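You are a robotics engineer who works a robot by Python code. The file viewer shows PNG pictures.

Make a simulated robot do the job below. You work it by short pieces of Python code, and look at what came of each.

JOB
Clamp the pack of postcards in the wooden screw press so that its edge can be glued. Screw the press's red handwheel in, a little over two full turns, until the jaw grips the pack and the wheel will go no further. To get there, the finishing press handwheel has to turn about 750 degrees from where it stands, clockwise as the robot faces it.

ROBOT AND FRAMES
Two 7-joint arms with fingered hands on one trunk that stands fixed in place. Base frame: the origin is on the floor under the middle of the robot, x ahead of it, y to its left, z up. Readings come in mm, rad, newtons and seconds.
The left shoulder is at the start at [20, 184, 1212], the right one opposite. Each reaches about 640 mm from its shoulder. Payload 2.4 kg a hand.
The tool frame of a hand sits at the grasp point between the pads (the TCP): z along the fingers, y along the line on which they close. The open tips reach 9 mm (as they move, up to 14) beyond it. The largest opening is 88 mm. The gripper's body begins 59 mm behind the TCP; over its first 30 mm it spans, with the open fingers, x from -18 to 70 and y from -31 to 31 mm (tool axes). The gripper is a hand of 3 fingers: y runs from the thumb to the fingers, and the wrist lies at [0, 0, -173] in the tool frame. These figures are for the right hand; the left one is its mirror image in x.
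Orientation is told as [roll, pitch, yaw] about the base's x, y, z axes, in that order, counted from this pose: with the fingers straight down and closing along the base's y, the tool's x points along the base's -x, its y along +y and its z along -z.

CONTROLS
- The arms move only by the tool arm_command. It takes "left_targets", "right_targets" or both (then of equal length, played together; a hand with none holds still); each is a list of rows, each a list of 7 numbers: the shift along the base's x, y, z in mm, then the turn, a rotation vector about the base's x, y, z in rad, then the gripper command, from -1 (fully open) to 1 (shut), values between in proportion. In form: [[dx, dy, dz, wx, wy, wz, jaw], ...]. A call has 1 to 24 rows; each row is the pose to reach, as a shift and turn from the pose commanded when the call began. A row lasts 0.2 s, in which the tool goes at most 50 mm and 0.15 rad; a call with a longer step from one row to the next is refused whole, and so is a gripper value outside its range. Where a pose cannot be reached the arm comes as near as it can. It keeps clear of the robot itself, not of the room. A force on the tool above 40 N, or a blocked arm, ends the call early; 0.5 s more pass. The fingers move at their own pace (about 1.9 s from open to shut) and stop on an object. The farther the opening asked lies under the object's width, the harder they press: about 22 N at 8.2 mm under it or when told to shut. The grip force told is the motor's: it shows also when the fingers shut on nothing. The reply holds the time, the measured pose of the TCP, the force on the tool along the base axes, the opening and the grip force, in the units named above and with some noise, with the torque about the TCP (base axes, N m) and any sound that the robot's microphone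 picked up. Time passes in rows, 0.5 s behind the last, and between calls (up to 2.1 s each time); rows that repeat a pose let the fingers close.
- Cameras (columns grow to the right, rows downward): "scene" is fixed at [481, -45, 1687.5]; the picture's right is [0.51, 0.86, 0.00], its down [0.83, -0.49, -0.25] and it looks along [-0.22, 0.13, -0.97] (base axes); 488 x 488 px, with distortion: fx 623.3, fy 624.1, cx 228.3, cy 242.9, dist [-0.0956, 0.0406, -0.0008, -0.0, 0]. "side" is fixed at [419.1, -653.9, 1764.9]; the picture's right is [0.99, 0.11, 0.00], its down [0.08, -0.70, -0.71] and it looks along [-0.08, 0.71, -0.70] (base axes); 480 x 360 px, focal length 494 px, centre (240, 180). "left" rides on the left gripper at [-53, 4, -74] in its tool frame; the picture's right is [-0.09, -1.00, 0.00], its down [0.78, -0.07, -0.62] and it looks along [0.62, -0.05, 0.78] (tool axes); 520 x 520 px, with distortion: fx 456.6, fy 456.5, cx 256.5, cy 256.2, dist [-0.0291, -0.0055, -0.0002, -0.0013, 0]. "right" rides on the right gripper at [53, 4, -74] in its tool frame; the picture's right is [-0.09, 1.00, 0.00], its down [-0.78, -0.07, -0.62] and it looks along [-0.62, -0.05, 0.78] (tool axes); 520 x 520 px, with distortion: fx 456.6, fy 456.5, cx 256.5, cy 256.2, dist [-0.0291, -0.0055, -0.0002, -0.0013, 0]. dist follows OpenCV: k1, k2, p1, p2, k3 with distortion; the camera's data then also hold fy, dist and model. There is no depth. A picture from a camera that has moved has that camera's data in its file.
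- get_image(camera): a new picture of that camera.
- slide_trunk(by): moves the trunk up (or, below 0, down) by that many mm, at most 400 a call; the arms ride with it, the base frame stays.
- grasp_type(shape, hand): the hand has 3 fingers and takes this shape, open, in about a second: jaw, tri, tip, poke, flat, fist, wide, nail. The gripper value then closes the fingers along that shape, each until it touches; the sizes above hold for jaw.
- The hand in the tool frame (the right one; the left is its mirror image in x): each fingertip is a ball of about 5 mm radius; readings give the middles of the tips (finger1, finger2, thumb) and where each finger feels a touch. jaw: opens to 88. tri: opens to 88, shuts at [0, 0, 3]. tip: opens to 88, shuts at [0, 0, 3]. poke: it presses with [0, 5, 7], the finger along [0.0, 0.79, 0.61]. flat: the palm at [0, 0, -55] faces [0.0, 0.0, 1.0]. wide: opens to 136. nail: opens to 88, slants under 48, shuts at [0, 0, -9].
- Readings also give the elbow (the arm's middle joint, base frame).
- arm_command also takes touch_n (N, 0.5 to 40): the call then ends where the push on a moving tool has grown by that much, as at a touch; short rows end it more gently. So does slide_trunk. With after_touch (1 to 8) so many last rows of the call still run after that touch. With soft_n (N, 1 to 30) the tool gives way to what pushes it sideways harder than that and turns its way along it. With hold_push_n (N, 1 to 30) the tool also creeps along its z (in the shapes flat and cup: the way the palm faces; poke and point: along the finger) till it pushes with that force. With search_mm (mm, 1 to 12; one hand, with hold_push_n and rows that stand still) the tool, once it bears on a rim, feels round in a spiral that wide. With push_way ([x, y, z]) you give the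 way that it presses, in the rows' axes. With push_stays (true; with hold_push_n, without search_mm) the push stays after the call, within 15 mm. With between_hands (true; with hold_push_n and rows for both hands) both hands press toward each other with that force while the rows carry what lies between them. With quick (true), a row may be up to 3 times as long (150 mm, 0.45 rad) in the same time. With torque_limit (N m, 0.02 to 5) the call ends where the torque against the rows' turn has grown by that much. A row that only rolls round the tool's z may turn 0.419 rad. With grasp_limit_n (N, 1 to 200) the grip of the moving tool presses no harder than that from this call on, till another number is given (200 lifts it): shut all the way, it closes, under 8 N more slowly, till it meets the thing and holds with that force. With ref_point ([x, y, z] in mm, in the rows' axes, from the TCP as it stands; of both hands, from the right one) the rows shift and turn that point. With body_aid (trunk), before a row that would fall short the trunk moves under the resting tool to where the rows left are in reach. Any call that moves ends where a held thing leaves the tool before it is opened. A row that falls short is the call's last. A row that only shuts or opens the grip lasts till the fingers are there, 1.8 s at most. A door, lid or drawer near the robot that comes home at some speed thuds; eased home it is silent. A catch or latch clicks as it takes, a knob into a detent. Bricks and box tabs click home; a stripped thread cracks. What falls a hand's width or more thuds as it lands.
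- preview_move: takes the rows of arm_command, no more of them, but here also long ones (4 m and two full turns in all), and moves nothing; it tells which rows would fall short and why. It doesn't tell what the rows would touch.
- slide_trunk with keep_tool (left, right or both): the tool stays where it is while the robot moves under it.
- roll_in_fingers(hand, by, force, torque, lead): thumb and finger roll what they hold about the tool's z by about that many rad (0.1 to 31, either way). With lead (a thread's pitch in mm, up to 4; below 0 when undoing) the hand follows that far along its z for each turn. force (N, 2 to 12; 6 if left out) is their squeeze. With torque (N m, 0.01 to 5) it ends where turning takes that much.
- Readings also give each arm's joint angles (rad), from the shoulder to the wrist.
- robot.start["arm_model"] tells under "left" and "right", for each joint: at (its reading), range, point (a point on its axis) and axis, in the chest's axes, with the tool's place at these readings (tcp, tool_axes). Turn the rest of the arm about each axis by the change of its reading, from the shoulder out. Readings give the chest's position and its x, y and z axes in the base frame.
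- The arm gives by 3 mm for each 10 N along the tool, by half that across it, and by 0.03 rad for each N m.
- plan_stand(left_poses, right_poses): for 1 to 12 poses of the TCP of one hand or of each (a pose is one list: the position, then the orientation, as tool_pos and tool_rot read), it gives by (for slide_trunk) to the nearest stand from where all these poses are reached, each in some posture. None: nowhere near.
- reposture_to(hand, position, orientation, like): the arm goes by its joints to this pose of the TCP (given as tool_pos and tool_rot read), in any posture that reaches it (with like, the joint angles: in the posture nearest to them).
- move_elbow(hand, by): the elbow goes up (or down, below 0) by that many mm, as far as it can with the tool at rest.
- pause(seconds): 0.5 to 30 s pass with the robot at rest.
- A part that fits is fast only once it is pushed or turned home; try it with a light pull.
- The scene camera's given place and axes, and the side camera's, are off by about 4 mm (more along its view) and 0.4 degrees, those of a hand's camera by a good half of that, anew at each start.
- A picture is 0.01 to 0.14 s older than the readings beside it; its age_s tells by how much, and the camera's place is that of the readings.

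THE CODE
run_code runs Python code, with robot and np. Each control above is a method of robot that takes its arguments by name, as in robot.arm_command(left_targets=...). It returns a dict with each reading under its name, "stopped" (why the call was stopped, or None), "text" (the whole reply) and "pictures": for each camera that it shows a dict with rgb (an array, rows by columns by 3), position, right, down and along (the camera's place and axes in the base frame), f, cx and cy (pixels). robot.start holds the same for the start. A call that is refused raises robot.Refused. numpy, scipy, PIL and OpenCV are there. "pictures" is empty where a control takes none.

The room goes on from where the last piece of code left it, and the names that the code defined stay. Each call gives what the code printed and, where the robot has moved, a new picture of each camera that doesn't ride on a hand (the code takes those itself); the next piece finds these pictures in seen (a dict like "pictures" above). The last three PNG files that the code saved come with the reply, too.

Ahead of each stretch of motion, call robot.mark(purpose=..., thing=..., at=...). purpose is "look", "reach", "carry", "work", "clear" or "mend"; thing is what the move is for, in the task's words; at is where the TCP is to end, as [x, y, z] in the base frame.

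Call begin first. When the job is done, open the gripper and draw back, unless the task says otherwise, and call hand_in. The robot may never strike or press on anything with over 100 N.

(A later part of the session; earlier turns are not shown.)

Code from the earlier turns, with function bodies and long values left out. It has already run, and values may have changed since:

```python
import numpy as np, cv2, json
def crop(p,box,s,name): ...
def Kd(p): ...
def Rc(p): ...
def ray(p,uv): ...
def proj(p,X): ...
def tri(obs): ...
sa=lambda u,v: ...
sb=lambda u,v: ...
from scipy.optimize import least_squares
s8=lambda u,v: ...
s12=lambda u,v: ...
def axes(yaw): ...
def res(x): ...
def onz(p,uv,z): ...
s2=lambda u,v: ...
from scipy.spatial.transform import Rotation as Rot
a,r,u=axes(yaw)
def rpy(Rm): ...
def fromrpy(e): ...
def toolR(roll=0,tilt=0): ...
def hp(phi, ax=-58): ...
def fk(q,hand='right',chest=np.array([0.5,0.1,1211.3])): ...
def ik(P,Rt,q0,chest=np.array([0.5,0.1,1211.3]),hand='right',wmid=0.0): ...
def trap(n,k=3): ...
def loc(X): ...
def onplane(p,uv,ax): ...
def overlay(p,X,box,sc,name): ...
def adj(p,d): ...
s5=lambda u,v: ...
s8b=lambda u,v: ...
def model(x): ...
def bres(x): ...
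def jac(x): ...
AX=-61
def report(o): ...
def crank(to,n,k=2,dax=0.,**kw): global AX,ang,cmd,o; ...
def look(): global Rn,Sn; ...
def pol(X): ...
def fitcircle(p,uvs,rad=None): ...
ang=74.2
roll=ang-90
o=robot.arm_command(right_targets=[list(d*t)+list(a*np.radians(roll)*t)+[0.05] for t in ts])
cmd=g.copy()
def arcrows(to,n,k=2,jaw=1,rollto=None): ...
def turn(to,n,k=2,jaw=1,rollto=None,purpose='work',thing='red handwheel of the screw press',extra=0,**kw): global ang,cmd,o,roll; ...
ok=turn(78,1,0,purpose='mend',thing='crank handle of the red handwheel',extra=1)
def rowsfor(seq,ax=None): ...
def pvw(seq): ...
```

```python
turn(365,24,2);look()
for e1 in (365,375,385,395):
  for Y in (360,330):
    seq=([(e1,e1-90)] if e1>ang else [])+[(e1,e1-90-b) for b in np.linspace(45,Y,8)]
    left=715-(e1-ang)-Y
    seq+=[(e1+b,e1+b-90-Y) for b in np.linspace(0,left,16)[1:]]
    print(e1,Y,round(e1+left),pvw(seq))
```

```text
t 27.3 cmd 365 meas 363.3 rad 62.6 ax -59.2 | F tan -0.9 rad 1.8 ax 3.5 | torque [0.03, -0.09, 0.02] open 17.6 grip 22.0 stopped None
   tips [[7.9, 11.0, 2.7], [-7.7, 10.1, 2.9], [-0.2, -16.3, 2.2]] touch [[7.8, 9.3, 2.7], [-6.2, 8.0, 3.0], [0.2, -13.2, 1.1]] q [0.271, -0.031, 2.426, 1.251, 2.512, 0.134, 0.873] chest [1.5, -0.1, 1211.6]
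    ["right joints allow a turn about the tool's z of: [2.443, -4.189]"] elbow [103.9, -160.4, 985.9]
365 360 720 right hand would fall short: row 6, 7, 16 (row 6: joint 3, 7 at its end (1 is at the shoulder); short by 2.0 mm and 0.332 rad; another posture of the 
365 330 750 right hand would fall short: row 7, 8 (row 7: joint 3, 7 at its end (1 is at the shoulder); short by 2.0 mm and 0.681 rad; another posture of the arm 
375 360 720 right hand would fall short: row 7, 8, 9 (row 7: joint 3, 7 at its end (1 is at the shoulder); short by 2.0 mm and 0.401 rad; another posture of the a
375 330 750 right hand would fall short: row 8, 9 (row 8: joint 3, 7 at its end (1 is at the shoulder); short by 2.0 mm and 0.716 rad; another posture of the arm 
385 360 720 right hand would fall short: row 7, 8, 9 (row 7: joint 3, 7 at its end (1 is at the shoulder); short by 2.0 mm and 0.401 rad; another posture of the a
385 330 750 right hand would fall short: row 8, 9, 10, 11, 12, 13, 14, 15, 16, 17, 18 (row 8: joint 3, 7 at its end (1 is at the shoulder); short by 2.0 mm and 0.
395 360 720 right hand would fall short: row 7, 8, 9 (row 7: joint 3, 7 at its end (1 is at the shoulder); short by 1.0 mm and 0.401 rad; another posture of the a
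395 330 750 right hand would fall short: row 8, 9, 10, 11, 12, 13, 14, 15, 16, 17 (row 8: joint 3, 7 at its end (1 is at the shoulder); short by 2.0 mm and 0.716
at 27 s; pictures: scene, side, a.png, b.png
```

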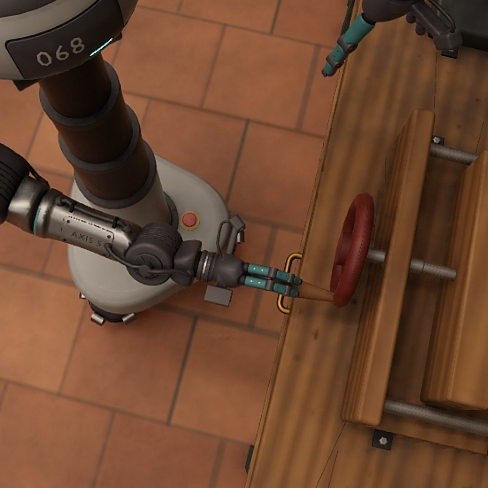

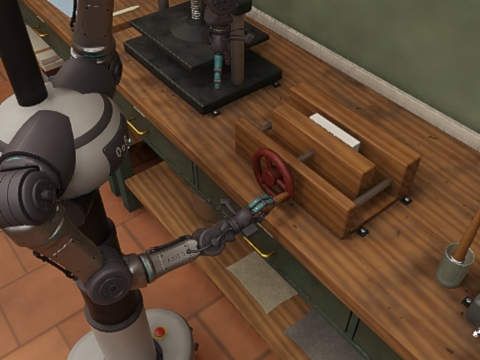

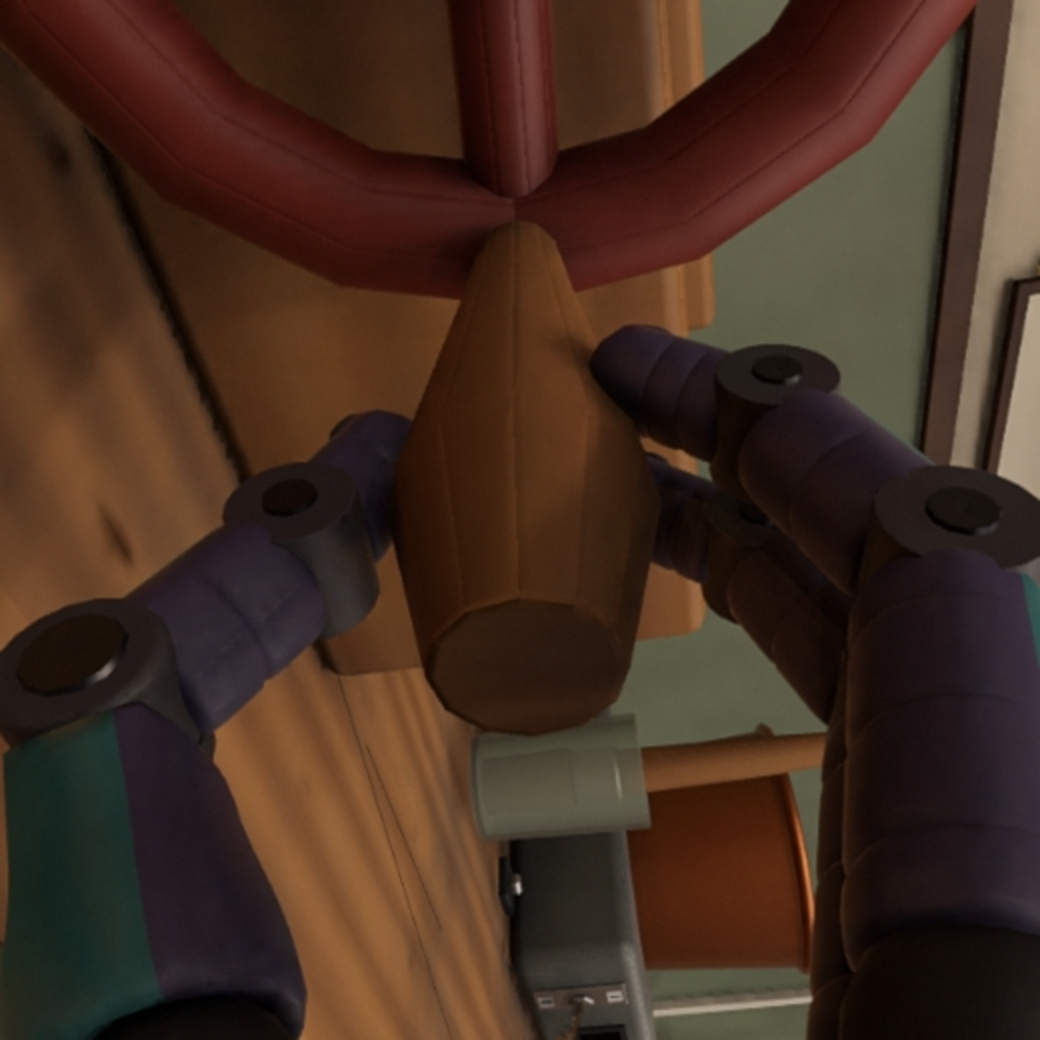

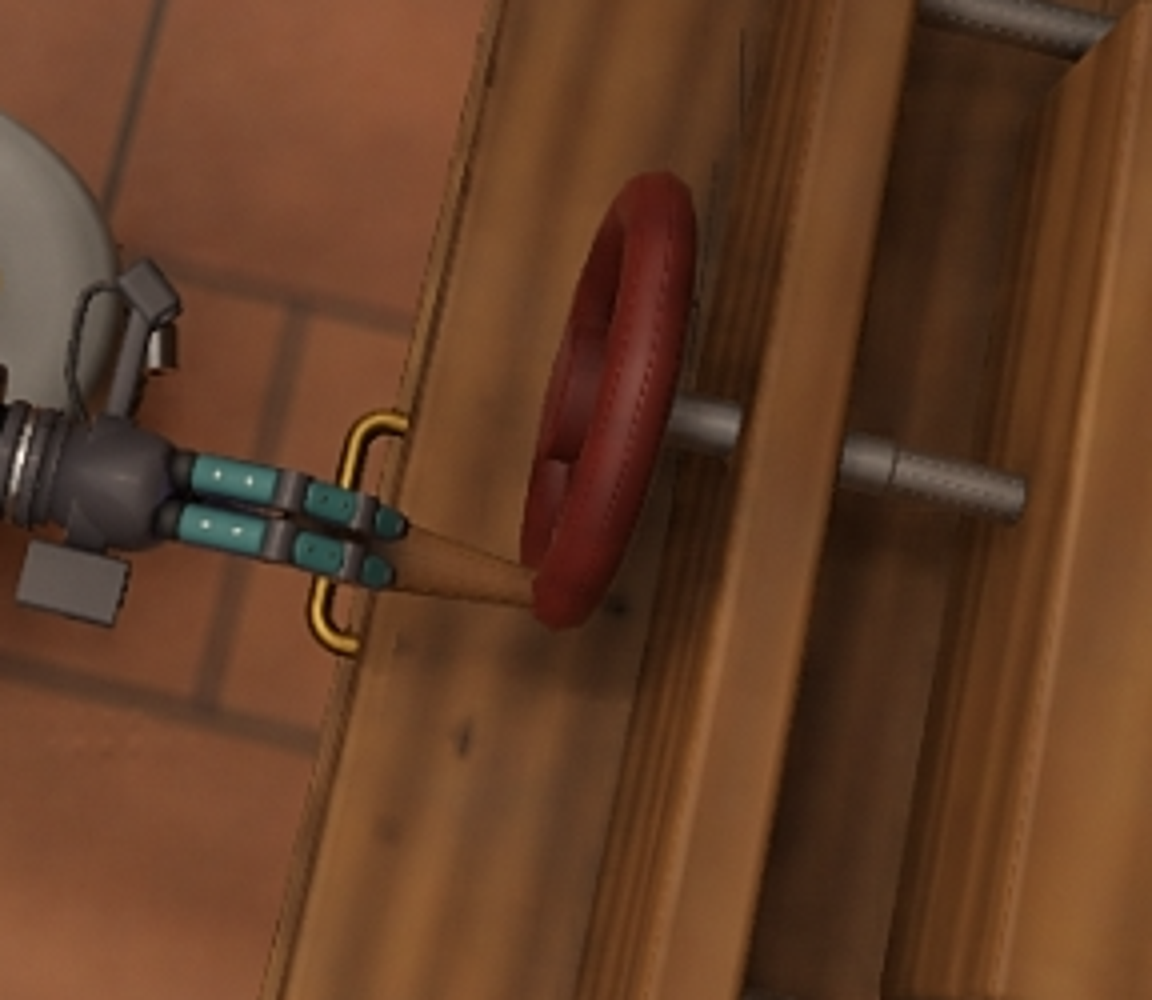

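```python
def pv3(seq):
    rows=[list(hp(np.radians(p),ax)-cmd)+list(a*np.radians(ro-roll))+[0] for p,ro,ax in seq]
    try: return robot.preview_move(right_targets=rows)['text'].split('\n')[0][:160]
    except Exception as ex: return str(ex)
print('forward first')
for e1 in (420,450,470,485,495):
  for Y in (360,320,):
    seq=[(p,p-90,AX) for p in np.linspace(ang,e1,7)[1:]]+[(e1,e1-90-b,AX) for b in np.linspace(45,Y,8)]
    left=715-(e1-ang)-Y
    seq+=[(e1+b,e1+b-90-Y,AX) for b in np.linspace(0,left,11)[1:]]
    print(e1,Y,round(e1+left),pv3(seq))
print('back off')
for back in (15,25,35,45):
    t=np.linspace(0,1,11)[1:]
    seq=[(ang,roll-360*x_,AX-back*min(1,1.4*np.sin(np.pi*x_))) for x_ in t]
    seq+=[(ang+b,roll-360+b,AX) for b in np.linspace(0,355,15)[1:]]
    print(back,pv3(seq))
print('finer, in place')
print(pv3([(ang,roll-b,AX) for b in np.linspace(15,360,24)]))
```

```text
forward first
420 360 720 right hand would fall short: row 12, 13, 14, 15, 16, 17, 18, 19, 20 (row 12: joint 3, 7 at its end (1 is at the shoulder); short by 1.0 mm and 0.209 rad; anothe
420 320 760 right hand would fall short: row 13, 14, 15, 16, 17, 18, 19 (row 13: joint 3, 7 at its end (1 is at the shoulder); short by 1.0 mm and 0.384 rad; another postur
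450 360 720 right hand would fall short: row 13, 14, 15, 16, 17, 18, 19 (row 13: joint 3, 7 at its end (1 is at the shoulder); short by 1.0 mm and 0.628 rad; another postur
450 320 760 right hand would fall short: row 14, 15, 16, 17, 18, 19 (row 14: joint 3, 7 at its end (1 is at the shoulder); short by 2.0 mm and 0.681 rad; another posture of
470 360 720 right hand would fall short: row 6, 7, 8, 9, 10, 11, 12, 13, 14, 15, 16, 17, 18, 19, 20, 21, 22, 23, 24 (row 6: the arm would meet the robot's body; short by 3.
470 320 760 right hand would fall short: row 6, 7, 8, 9, 10, 11, 12, 13, 14, 15, 16, 17, 18, 19, 20, 21, 23, 24 (row 6: the arm would meet the robot's body; short by 3.0 mm
485 360 720 right hand would fall short: row 6, 7, 8, 9, 10, 11, 12, 13, 14, 15, 16, 17, 18, 19, 20, 21, 22, 23 (row 6: the arm would meet the robot's body; short by 19.0 m
485 320 760 right hand would fall short: row 6, 7, 8, 9, 10, 11, 12, 13, 14, 15, 16, 17, 18, 19, 20, 21, 23, 24 (row 6: the arm would meet the robot's body; short by 19.0 m
495 360 720 right hand would fall short: row 5, 6, 7, 8, 9, 10, 11, 12, 13, 14, 15, 16, 17, 18, 19, 20, 21, 22, 23 (row 5: the arm would meet the robot's body; short by 7.0
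495 320 760 right hand would fall short: row 5, 6, 7, 8, 9, 10, 11, 12, 13, 14, 15, 16, 17, 18, 19, 20, 21, 23, 24 (row 5: the arm would meet the robot's body; short by 7.0
back off
15 right hand would fall short: row 8 (row 8: joint 3, 7 at its end (1 is at the shoulder); short by 3.0 mm and 0.576 rad; another posture of the arm reaches the l
25 right hand would fall short: row 8 (row 8: joint 3, 7 at its end (1 is at the shoulder); short by 4.0 mm and 0.506 rad; another posture of the arm reaches the l
35 right hand would fall short: row 8 (row 8: joint 3, 7 at its end (1 is at the shoulder); short by 5.0 mm and 0.454 rad; another posture of the arm reaches the l
45 right hand would fall short: row 8 (row 8: joint 3, 7 at its end (1 is at the shoulder); short by 6.0 mm and 0.367 rad; another posture of the arm reaches the l
finer, in place
right hand would fall short: row 17, 18, 19, 20 (row 17: joint 3, 7 at its end (1 is at the shoulder); short by 2.0 mm and 0.07 rad; another posture of the arm
at 27 s; pictures: scene, side
```

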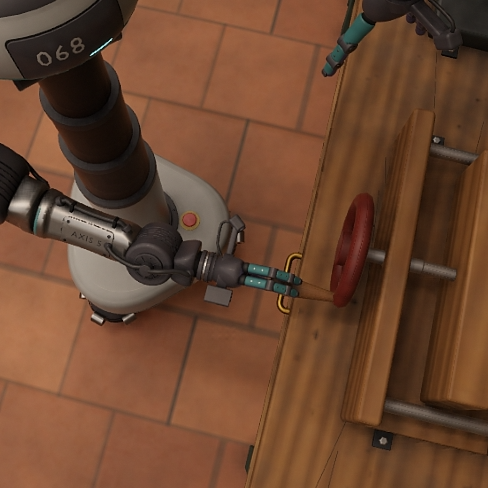

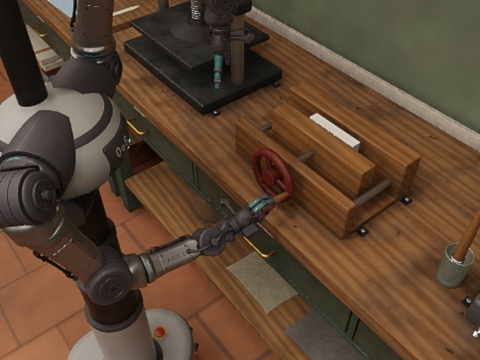

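```python
qn=np.array(o['right_joint angles']);pn,Rq,_=fk(qn)
def f(q): return np.r_[fk(q)[0]-pn,300*q[5],3*(q-qn)]
qs=least_squares(f,qn).x;Rs=fk(qs)[1]
tv=np.cross(Rq[:,2],Rs[:,2]);print(qs.round(3),'tilt',np.degrees(np.linalg.norm(tv)),np.degrees([tv@a,tv@r,tv@u]).round(2))
def unw(tv,Y=360,n=15):
    T_=Rot.from_rotvec(tv);out=[T_]
    for b in np.linspace(0,Y,n+1)[1:]: out.append(T_*Rot.from_rotvec(-a*np.radians(b)))
    out.append(Rot.from_rotvec(-a*np.radians(Y)))
    return [[0,0,0]+list(x_.as_rotvec())+[0] for x_ in out]
for sc_ in (0,0.6,0.8,1.0,1.2,1.5):
    rows=unw(tv*sc_)
    print(sc_,robot.preview_move(right_targets=rows)['text'].split('\n')[0][:150])
    rows=unw(tv*sc_,360,8)+[list(hp(np.radians(ang+b),AX)-cmd)+list(Rot.from_rotvec(a*np.radians(b)).as_rotvec())+[0] for b in np.linspace(0,345,15)[1:]]
    try: print('    +stroke',robot.preview_move(right_targets=rows)['text'].split('\n')[0][:150])
    except Exception as ex: print(ex)
```

```text
[ 0.252 -0.037  2.407  1.311  2.512  0.     0.873] tilt 4.653614324058614 [ 0.02 -2.82 -3.7 ]
0 right hand would fall short: row 9, 10 (row 9: joint 5, 7 at its end (1 is at the shoulder); short by 2.0 mm and 0.471 rad; another posture of the arm
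    +stroke right hand would fall short: row 15, 16, 17, 18, 19, 20, 21, 22, 23, 24 (row 15: the arm would meet the robot's body; short by 24.0 mm and 0.367 rad; 
0.6 right hand would fall short: row 9, 10 (row 9: joint 5, 7 at its end (1 is at the shoulder); short by 1.0 mm and 0.436 rad; another posture of the arm
    +stroke right hand would fall short: row 15, 16, 17, 18, 19, 20, 21, 22, 23, 24 (row 15: the arm would meet the robot's body; short by 24.0 mm and 0.367 rad; 
0.8 right hand would fall short: row 9, 10 (row 9: joint 5, 7 at its end (1 is at the shoulder); short by 1.0 mm and 0.419 rad; another posture of the arm
    +stroke right hand would fall short: row 15, 16, 17, 18, 19, 20, 21, 22, 23, 24 (row 15: the arm would meet the robot's body; short by 24.0 mm and 0.367 rad; 
1.0 right hand would fall short: row 9, 10 (row 9: joint 5, 7 at its end (1 is at the shoulder); short by 1.0 mm and 0.401 rad; another posture of the arm
    +stroke right hand would fall short: row 15, 16, 17, 18, 19, 20, 21, 22, 23, 24 (row 15: the arm would meet the robot's body; short by 24.0 mm and 0.367 rad; 
1.2 right hand would fall short: row 9, 10 (row 9: joint 5, 7 at its end (1 is at the shoulder); short by 1.0 mm and 0.384 rad; another posture of the arm
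    +stroke right hand would fall short: row 12, 13, 14, 15, 16, 17, 18 (row 12: joint 7 at its end (1 is at the shoulder); short by 26.0 mm and 0.419 rad; anothe
1.5 right hand would fall short: row 9, 10 (row 9: joint 5, 7 at its end (1 is at the shoulder); short by 1.0 mm and 0.349 rad; another posture of the arm
    +stroke right hand would fall short: row 12, 13, 14, 15, 16, 17, 18 (row 12: joint 7 at its end (1 is at the shoulder); short by 26.0 mm and 0.419 rad; anothe
at 27 s; pictures: scene, side
```

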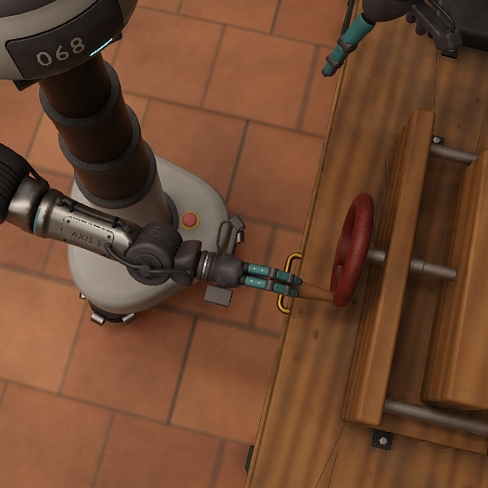

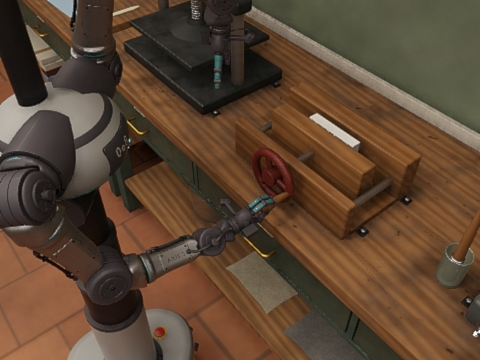

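```python
def nax(k): 
    n_=Rot.from_rotvec(tv*k).apply(a);return n_
for k in (0.3,0.5,0.7,0.85,1.0,1.2,1.5):
    rows=[[0,0,0]+list(-nax(k)*np.radians(b))+[0] for b in np.linspace(0,360,25)[1:]]
    print(k,robot.preview_move(right_targets=rows)['text'].split('\n')[0][:150])
    rows=[[0,0,0]+list(-nax(k)*np.radians(b))+[0] for b in np.linspace(0,360,7)[1:]]+[[0,0,0]+list(-a*np.radians(360))+[0]]
    rows+=[list(hp(np.radians(ang+b),AX)-cmd)+list(a*np.radians(b-360))+[0] for b in np.linspace(0,300,18)[1:]]
    try: print('    +stroke',robot.preview_move(right_targets=rows)['text'].split('\n')[0][:150])
    except Exception as ex: print(ex)
```

```text
0.3 right hand would fall short: row 17, 18, 19, 20 (row 17: joint 3, 7 at its end (1 is at the shoulder); short by 2.0 mm and 0.14 rad; another posture o
    +stroke right hand would fall short: row 5, 18 (row 5: joint 3, 7 at its end (1 is at the shoulder); short by 2.0 mm and 0.908 rad; another posture of the arm
0.5 right hand would fall short: row 24 (row 24: joint 2, 7 at its end (1 is at the shoulder); short by 2.0 mm and 0.14 rad; another posture of the arm re
    +stroke right hand would fall short: row 6, 7, 8 (row 6: joint 2, 7 at its end (1 is at the shoulder); short by 1.0 mm and 0.157 rad; another posture of the a
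0.7 right hand would fall short: row 24 (row 24: joint 2, 7 at its end (1 is at the shoulder); short by 3.0 mm and 0.14 rad; another posture of the arm re
    +stroke right hand would fall short: row 6, 7, 8 (row 6: joint 2, 7 at its end (1 is at the shoulder); short by 1.0 mm and 0.157 rad; another posture of the a
0.85 right hand would fall short: row 24 (row 24: joint 2, 7 at its end (1 is at the shoulder); short by 3.0 mm and 0.14 rad; another posture of the arm re
    +stroke right hand would fall short: row 6, 7, 8 (row 6: joint 2, 7 at its end (1 is at the shoulder); short by 1.0 mm and 0.157 rad; another posture of the a
1.0 right hand would fall short: row 24 (row 24: joint 2, 7 at its end (1 is at the shoulder); short by 3.0 mm and 0.14 rad; another posture of the arm re
    +stroke right hand would fall short: row 6, 7, 8 (row 6: joint 2, 7 at its end (1 is at the shoulder); short by 1.0 mm and 0.157 rad; another posture of the a
1.2 right hand would fall short: row 24 (row 24: joint 2, 7 at its end (1 is at the shoulder); short by 2.0 mm and 0.14 rad; another posture of the arm re
    +stroke right hand would fall short: row 6, 7, 8 (row 6: joint 2, 7 at its end (1 is at the shoulder); short by 1.0 mm and 0.157 rad; another posture of the a
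1.5 right hand would fall short: row 24 (row 24: joint 2, 7 at its end (1 is at the shoulder); short by 2.0 mm and 0.14 rad; another posture of the arm re
    +stroke right hand would fall short: row 6, 7, 8 (row 6: joint 2, 7 at its end (1 is at the shoulder); short by 2.0 mm and 0.157 rad; another posture of the a
at 27 s; pictures: scene, side
```

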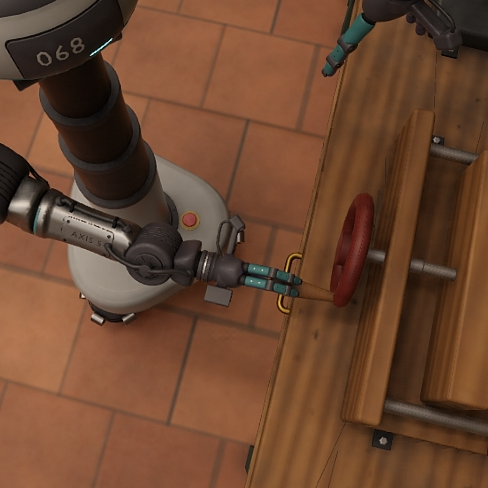

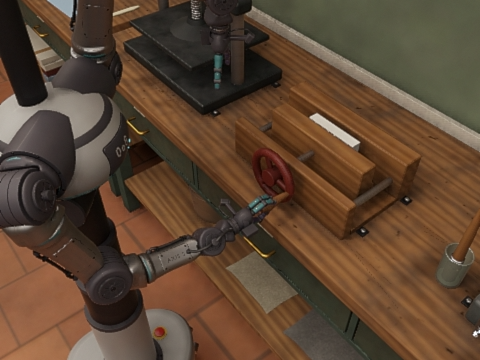

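```python
import time,re
t0=time.time();good=[]
def short(rows):
    tx=robot.preview_move(right_targets=rows)['text'].split('\n')[0]
    return 'ok' if 'every row' in tx else tx.replace('right hand would fall short: ','').replace(' (1 is at the shoulder)','')[:75]
for mag in (2,3.5,5):
    for dirn in range(0,360,45):
        tvv=np.radians(mag)*(r*np.cos(np.radians(dirn))+u*np.sin(np.radians(dirn)))
        n_=Rot.from_rotvec(tvv).apply(a)
        rows=[[0,0,0]+list(-n_*np.radians(b))+[0] for b in np.linspace(0,360,19)[1:]]
        s1=short(rows);s2_=''
        if s1=='ok':
            rows=[[0,0,0]+list(-n_*np.radians(b))+[0] for b in np.linspace(0,360,7)[1:]]+[[0,0,0]+list(-a*np.radians(360))+[0]]
            rows+=[list(hp(np.radians(ang+b),AX)-cmd)+list(a*np.radians(b-360))+[0] for b in np.linspace(0,300,18)[1:]]
            s2_=short(rows);good.append((mag,dirn,s2_))
        print(mag,dirn,s1,'|',s2_)
print(time.time()-t0)
```

```text
2 0 row 12, 13, 14, 15, 16 (row 12: joint 3, 7 at its end; short by 1.0 mm and  | 
2 45 row 13, 14, 15, 16 (row 13: joint 3, 7 at its end; short by 2.0 mm and 0.17 | 
2 90 row 14, 15 (row 14: joint 3, 7 at its end; short by 2.0 mm and 0.244 rad; a | 
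2 135 row 14, 15 (row 14: joint 3, 7 at its end; short by 2.0 mm and 0.105 rad; a | 
2 180 ok | row 17 (row 17: the arm would meet the robot's body; short by 13.0 mm and 0
2 225 ok | ok
2 270 row 12, 13, 14, 15, 16 (row 12: joint 3, 7 at its end; short by 2.0 mm and  | 
2 315 row 12, 13, 14, 15, 16 (row 12: joint 3, 7 at its end; short by 2.0 mm and  | 
3.5 0 row 12, 13, 14, 15, 16, 17 (row 12: joint 3, 7 at its end; short by 2.0 mm  | 
3.5 45 row 13, 14, 15, 16 (row 13: joint 3, 7 at its end; short by 1.0 mm and 0.24 | 
3.5 90 row 14, 15 (row 14: joint 3, 7 at its end; short by 2.0 mm and 0.052 rad; a | 
3.5 135 ok | row 17 (row 17: the arm would meet the robot's body; short by 6.0 mm and 0.
3.5 180 row 18 (row 18: joint 2, 7 at its end; short by 2.0 mm and 0.14 rad; anothe | 
3.5 225 row 18 (row 18: joint 2, 7 at its end; short by 2.0 mm and 0.14 rad; anothe | 
3.5 270 ok | ok
3.5 315 row 11, 12, 13, 14, 15, 16, 17 (row 11: joint 3, 7 at its end; short by 2.0 | 
5 0 row 11, 12, 13, 14, 15, 16, 17, 18 (row 11: joint 3, 7 at its end; short by | 
5 45 row 13, 14, 15, 16 (row 13: joint 3, 7 at its end; short by 2.0 mm and 0.24 | 
5 90 ok | ok
5 135 ok | row 16 (row 16: the arm would meet the robot's body; short by 3.0 mm and 0.
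5 180 ok | row 16 (row 16: the arm would meet the robot's body; short by 6.0 mm and 0.
5 225 row 18 (row 18: joint 2, 7 at its end; short by 2.0 mm and 0.14 rad; anothe | 
5 270 row 18 (row 18: joint 2, 7 at its end; short by 2.0 mm and 0.14 rad; anothe | 
5 315 row 8, 9, 10, 11, 12, 13, 14, 15, 16, 17, 18 (row 8: joint 3, 5 at its end; | 
13.462518215179443
at 27 s; pictures: scene, side
```

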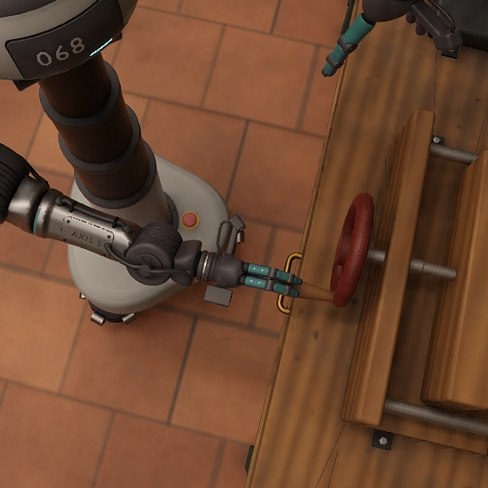

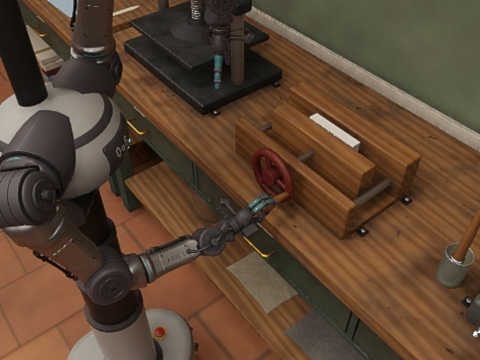

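```python
tvv=np.radians(2.0)*(r*np.cos(np.radians(225))+u*np.sin(np.radians(225)));n_=Rot.from_rotvec(tvv).apply(a)
Y=345;J=-0.1
rows=[[0,0,0,0,0,0,J]]+[[0,0,0]+list(-n_*np.radians(Y*t))+[J] for t in trap(18,2)]
s1=short(rows);print(s1)
rows2=[[0,0,0]+list(-n_*np.radians(b))+[0] for b in np.linspace(0,Y,7)[1:]]+[[0,0,0]+list(-a*np.radians(Y))+[0]]
rows2+=[list(hp(np.radians(ang+b),AX)-cmd)+list(a*np.radians(b-Y))+[0] for b in np.linspace(0,350,18)[1:]]
s2_=short(rows2);print(s2_)
if s1=='ok':
    robot.mark(purpose='reach',thing='crank handle of the red handwheel (new grip, wrist unwound)',at=[float(v) for v in cmd])
    try:
        o=robot.arm_command(right_targets=rows)
        Rcmd=Rot.from_rotvec(-n_*np.radians(Y)).as_matrix()@toolR(np.radians(roll));roll-=Y
        report(o);print([l for l in o['text'].split('\n') if 'right joints allow' in l],o['right_elbow'])
        print('rot err',Rot.from_matrix(fromrpy(o['right_tool_rot'])@toolR(np.radians(roll)).T).as_rotvec().round(3))
        look()
    except robot.Refused as ex: print('refused',ex)
```

```text
ok
ok
t 33.8 cmd 365 meas 363.9 rad 62.6 ax -61.7 | F tan 0.4 rad 0.0 ax -0.1 | torque [-0.02, 0.03, 0.0] open 48.4 grip 0.1 stopped None
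   tips [[7.4, 28.7, 3.8], [-7.7, 29.3, 4.3], [-0.5, -30.7, 3.2]] touch None q [0.295, 0.002, 2.365, 1.257, -0.208, -0.113, -2.382] chest [0.6, -0.4, 1210.1]
["right joints allow a turn about the tool's z of: [6.283, -1.396]"] [107.6, -166.4, 983.9]
rot err [-0.001 -0.005 -0.006]
at 34 s; pictures: scene, side, a.png, b.png
```

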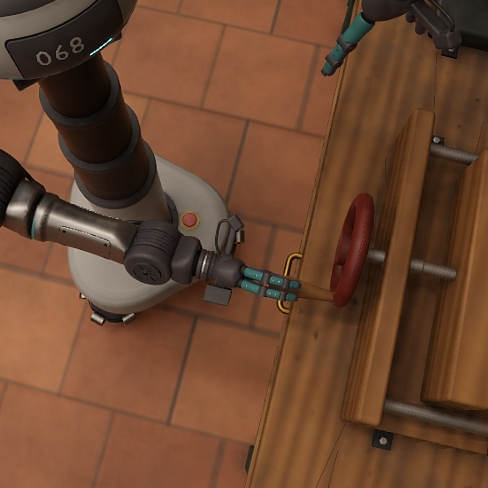

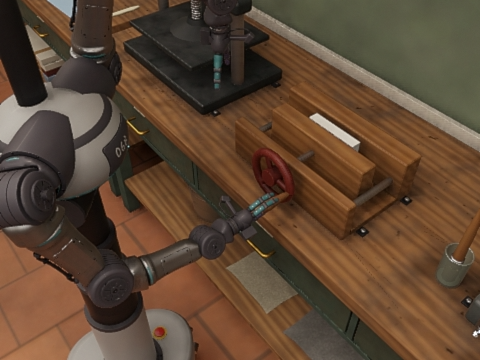

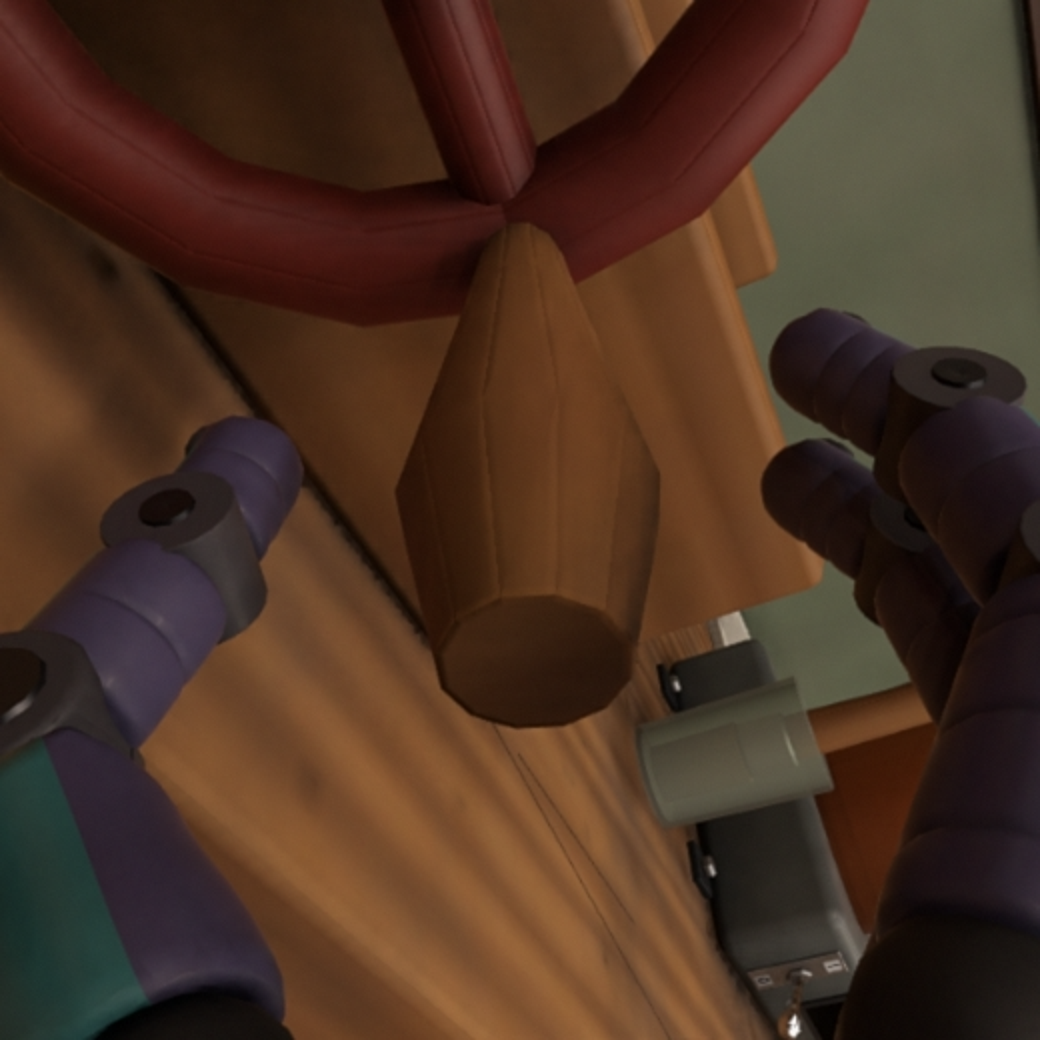

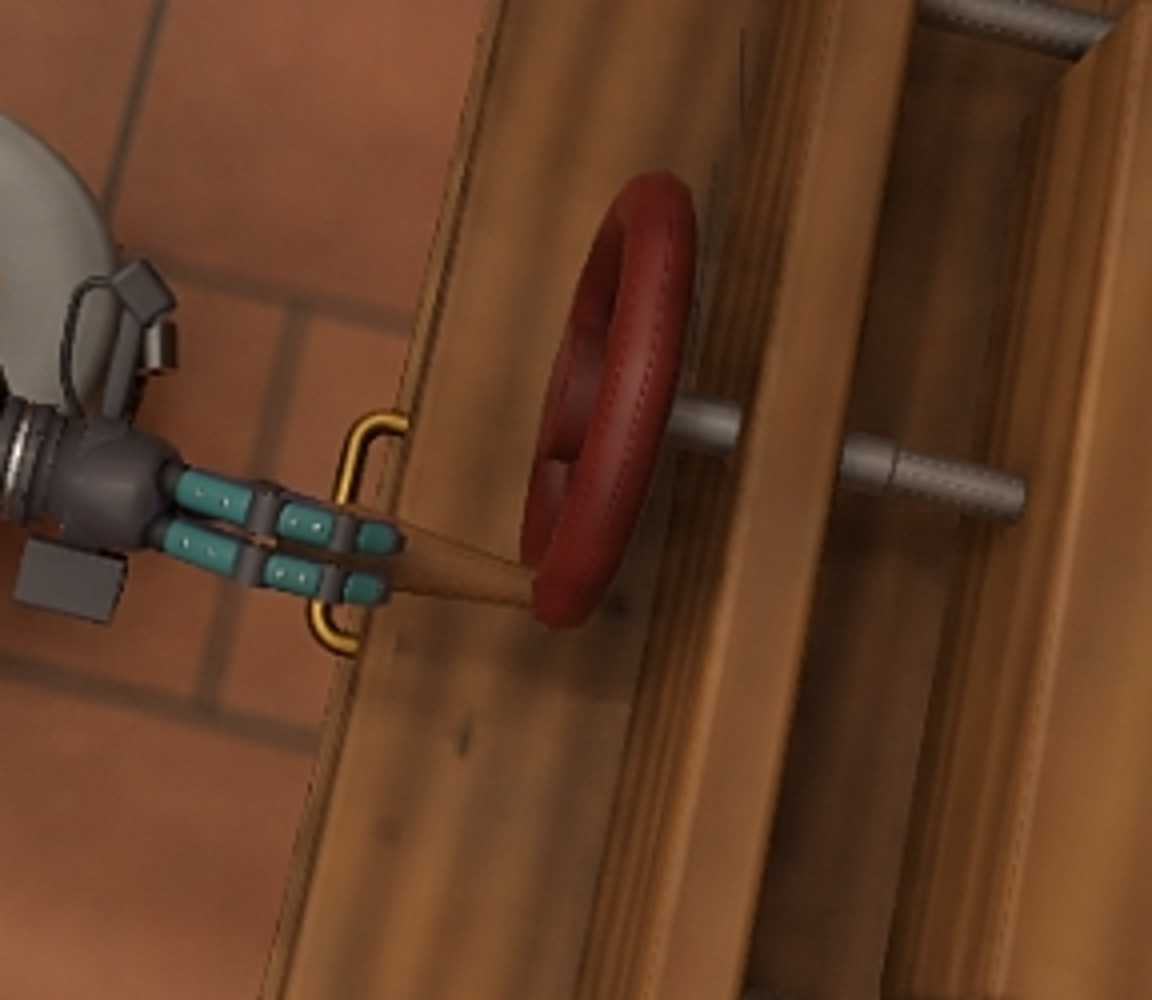

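```python
pvs=short([list(hp(np.radians(ang+b),AX)-cmd)+list(a*np.radians(b))+[0] for b in np.linspace(0,408,25)[1:]]);print(pvs)
if pvs=='ok':
    robot.mark(purpose='reach',thing='crank handle of the red handwheel',at=[float(v) for v in cmd])
    o=robot.arm_command(right_targets=[[0,0,0,0,0,0,1]]);report(o)
    if o['right_gripper_force']>15 and all(t is not None for t in o['right_touch']):
        ok=turn(548,24,2)
        tipsn=np.array(o['right_fingertips'])
        if ok and abs(tipsn[0,1]-tipsn[1,1])<5 and np.linalg.norm(o['right_force'])<10:
            turn(715,22,2)
look()
```

```text
ok
t 35.7 cmd 365 meas 364.9 rad 61.9 ax -61.2 | F tan -0.1 rad 0.1 ax 0.4 | torque [0.06, 0.0, 0.0] open 17.4 grip 21.5 stopped None
   tips [[7.8, 10.8, 2.6], [-8.0, 11.8, 2.3], [0.2, -14.6, 1.9]] touch [[6.5, 8.6, 3.7], [-6.3, 10.9, 2.3], [0.3, -12.0, 2.3]] q [0.298, -0.003, 2.365, 1.25, -0.208, -0.115, -2.382] chest [0.9, 0.0, 1210.1]
t 41.6 cmd 548 meas 547.4 rad 61.3 ax -60.8 | F tan -3.1 rad -3.7 ax 3.5 | torque [-0.05, 0.03, 0.01] open 17.6 grip 22.2 stopped None
   tips [[7.8, 10.8, 2.6], [-9.4, 13.2, 3.0], [0.3, -14.1, 2.0]] touch [[6.5, 10.2, 3.2], [-5.5, 10.2, 3.1], [0.8, -11.1, 1.2]] q [0.171, -0.147, 2.115, 1.344, 1.607, -0.241, -1.141] chest [0.5, -0.1, 1210.3]
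    ["right joints allow a turn about the tool's z of: [4.189, -2.618]"] elbow [72.1, -125.7, 985.3]
t 46.3 cmd 715 meas 711.4 rad 60.8 ax -60.2 | F tan -1.3 rad -3.9 ax 1.6 | torque [0.01, -0.01, 0.01] open 17.6 grip 21.9 stopped None
   tips [[7.8, 10.8, 2.6], [-8.2, 12.3, 3.1], [0.1, -14.9, 1.2]] touch [[6.4, 9.4, 2.9], [-6.5, 10.5, 3.3], [0.2, -12.1, 2.9]] q [0.291, 0.002, 2.375, 1.311, 2.683, 0.075, 0.836] chest [-0.0, 0.9, 1209.6]
    ["right joints allow a turn about the tool's z of: [2.269, -4.538]"] elbow [107.8, -166.1, 985.0]
at 46 s; pictures: scene, side, a.png, b.png
```

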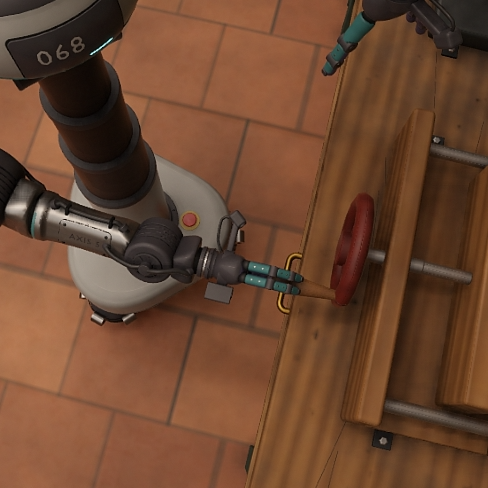

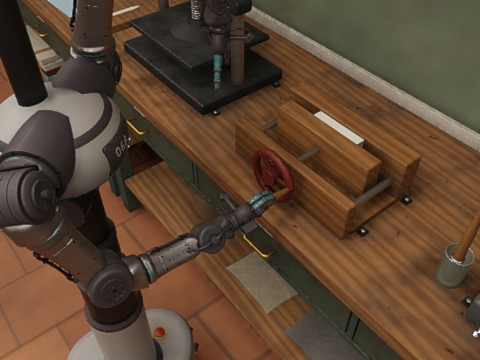

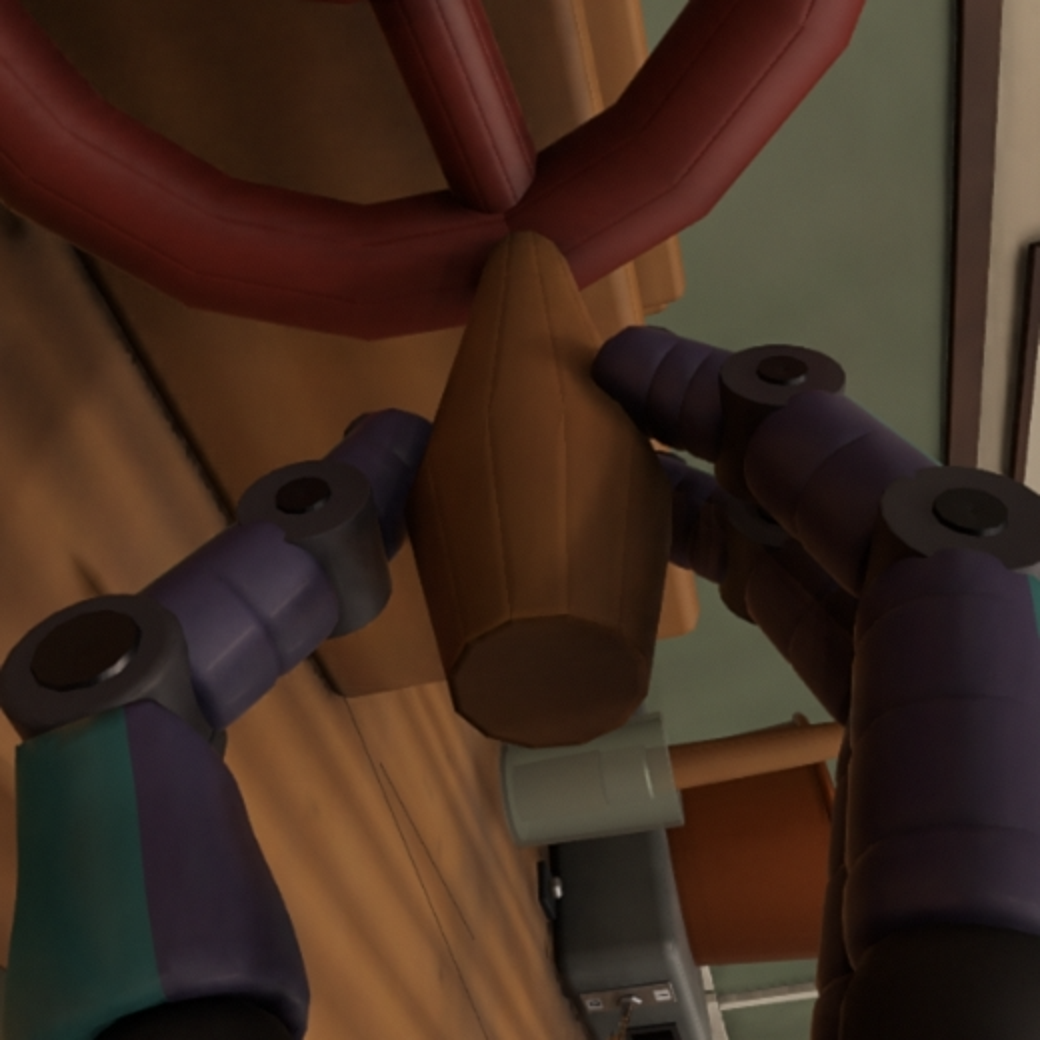

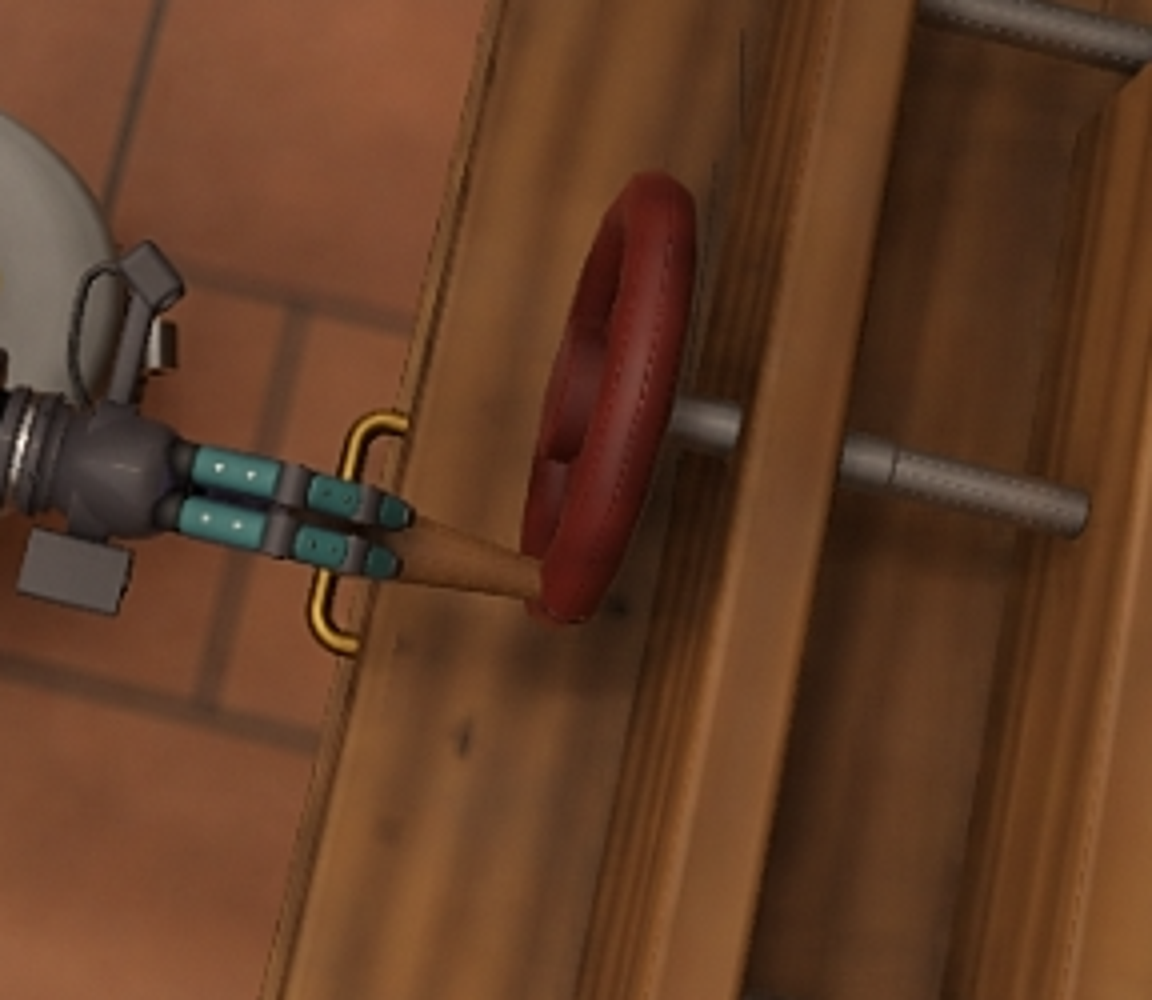

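```python
side712=robot.get_image(camera='side')['pictures']['side']
turn(775,15,0,touch_n=10)
print(o['text'])
look()
sd=robot.get_image(camera='side')['pictures']['side'];crop(sd,(230,80,430,260),5,'c.png')
```

```text
t 49.1 cmd 775 meas 749.8 rad 60.3 ax -58.4 | F tan 0.6 rad -0.7 ax 0.2 | torque [-0.02, 0.01, 0.05] open 17.7 grip 22.4 stopped stopped in row 12 (right hand): the force on the tool changed by as much as was asked; the commanded pose now lies on the row's line, as far along as the tool got
   tips [[7.5, 10.3, 3.8], [-7.7, 13.4, 1.6], [0.0, -13.8, 1.9]] touch [[5.8, 8.8, 2.4], [-6.4, 9.3, 2.3], [0.3, -11.9, 2.1]] q [0.253, -0.112, 2.478, 1.079, 2.726, 0.26, 1.34] chest [0.2, 1.1, 1210.5]
   >> stopped in row 12 (right hand): the force on the tool changed by as much as was asked; the commanded pose now lies on the row's line, as far along as the tool got
    ["right joints allow a turn about the tool's z of: [1.745, -4.538]"] elbow [99.5, -140.1, 985.4]
time_s: 49.1
left_tool_pos: [271.3, 240.3, 1182.3]
left_tool_rot: [-0.001, 0.001, 0.002]
left_force: [-0.3, 0.3, 0.2]
left_wrist_torque: [-0.03, 0.01, 0.0]
left_opening: 87.8
left_gripper_force: 0.1
left_shape: jaw
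left_fingertips: [[-7.7, 49.3, 3.2], [8.1, 48.8, 3.0], [0.3, -49.4, 2.8]]
left_joint angles: [2.967, -0.192, -0.386, 1.99, 0.276, -1.073, 1.08]
left_elbow: [85.2, 145.9, 1437.9]
right_tool_pos: [391.3, 105.5, 914.3]
right_tool_rot: [1.583, 0.869, -0.789]
right_force: [-0.5, 0.8, 0.2]
right_wrist_torque: [-0.02, 0.01, 0.05]
right_opening: 17.7
right_gripper_force: 22.4
right_shape: jaw
right_fingertips: [[7.5, 10.3, 3.8], [-7.7, 13.4, 1.6], [0.0, -13.8, 1.9]]
right_touch: [[5.8, 8.8, 2.4], [-6.4, 9.3, 2.3], [0.3, -11.9, 2.1]]
right_joint angles: [0.253, -0.112, 2.478, 1.079, 2.726, 0.26, 1.34]
right_elbow: [99.5, -140.1, 985.4]
right joints allow a turn about the tool's z of: [1.745, -4.538]
trunk travel left (down, up): [-424.0, 406.0]
chest position: [0.2, 1.1, 1210.5]
chest axes: [[1.0, 0.0001, -0.0002], [-0.0001, 1.0, 0.0], [0.0002, 0.0, 1.0]]
stopped in row 12 (right hand): the force on the tool changed by as much as was asked; the commanded pose now lies on the row's line, as far along as the tool got
at 49 s; pictures: scene, side, a.png, b.png, c.png
```

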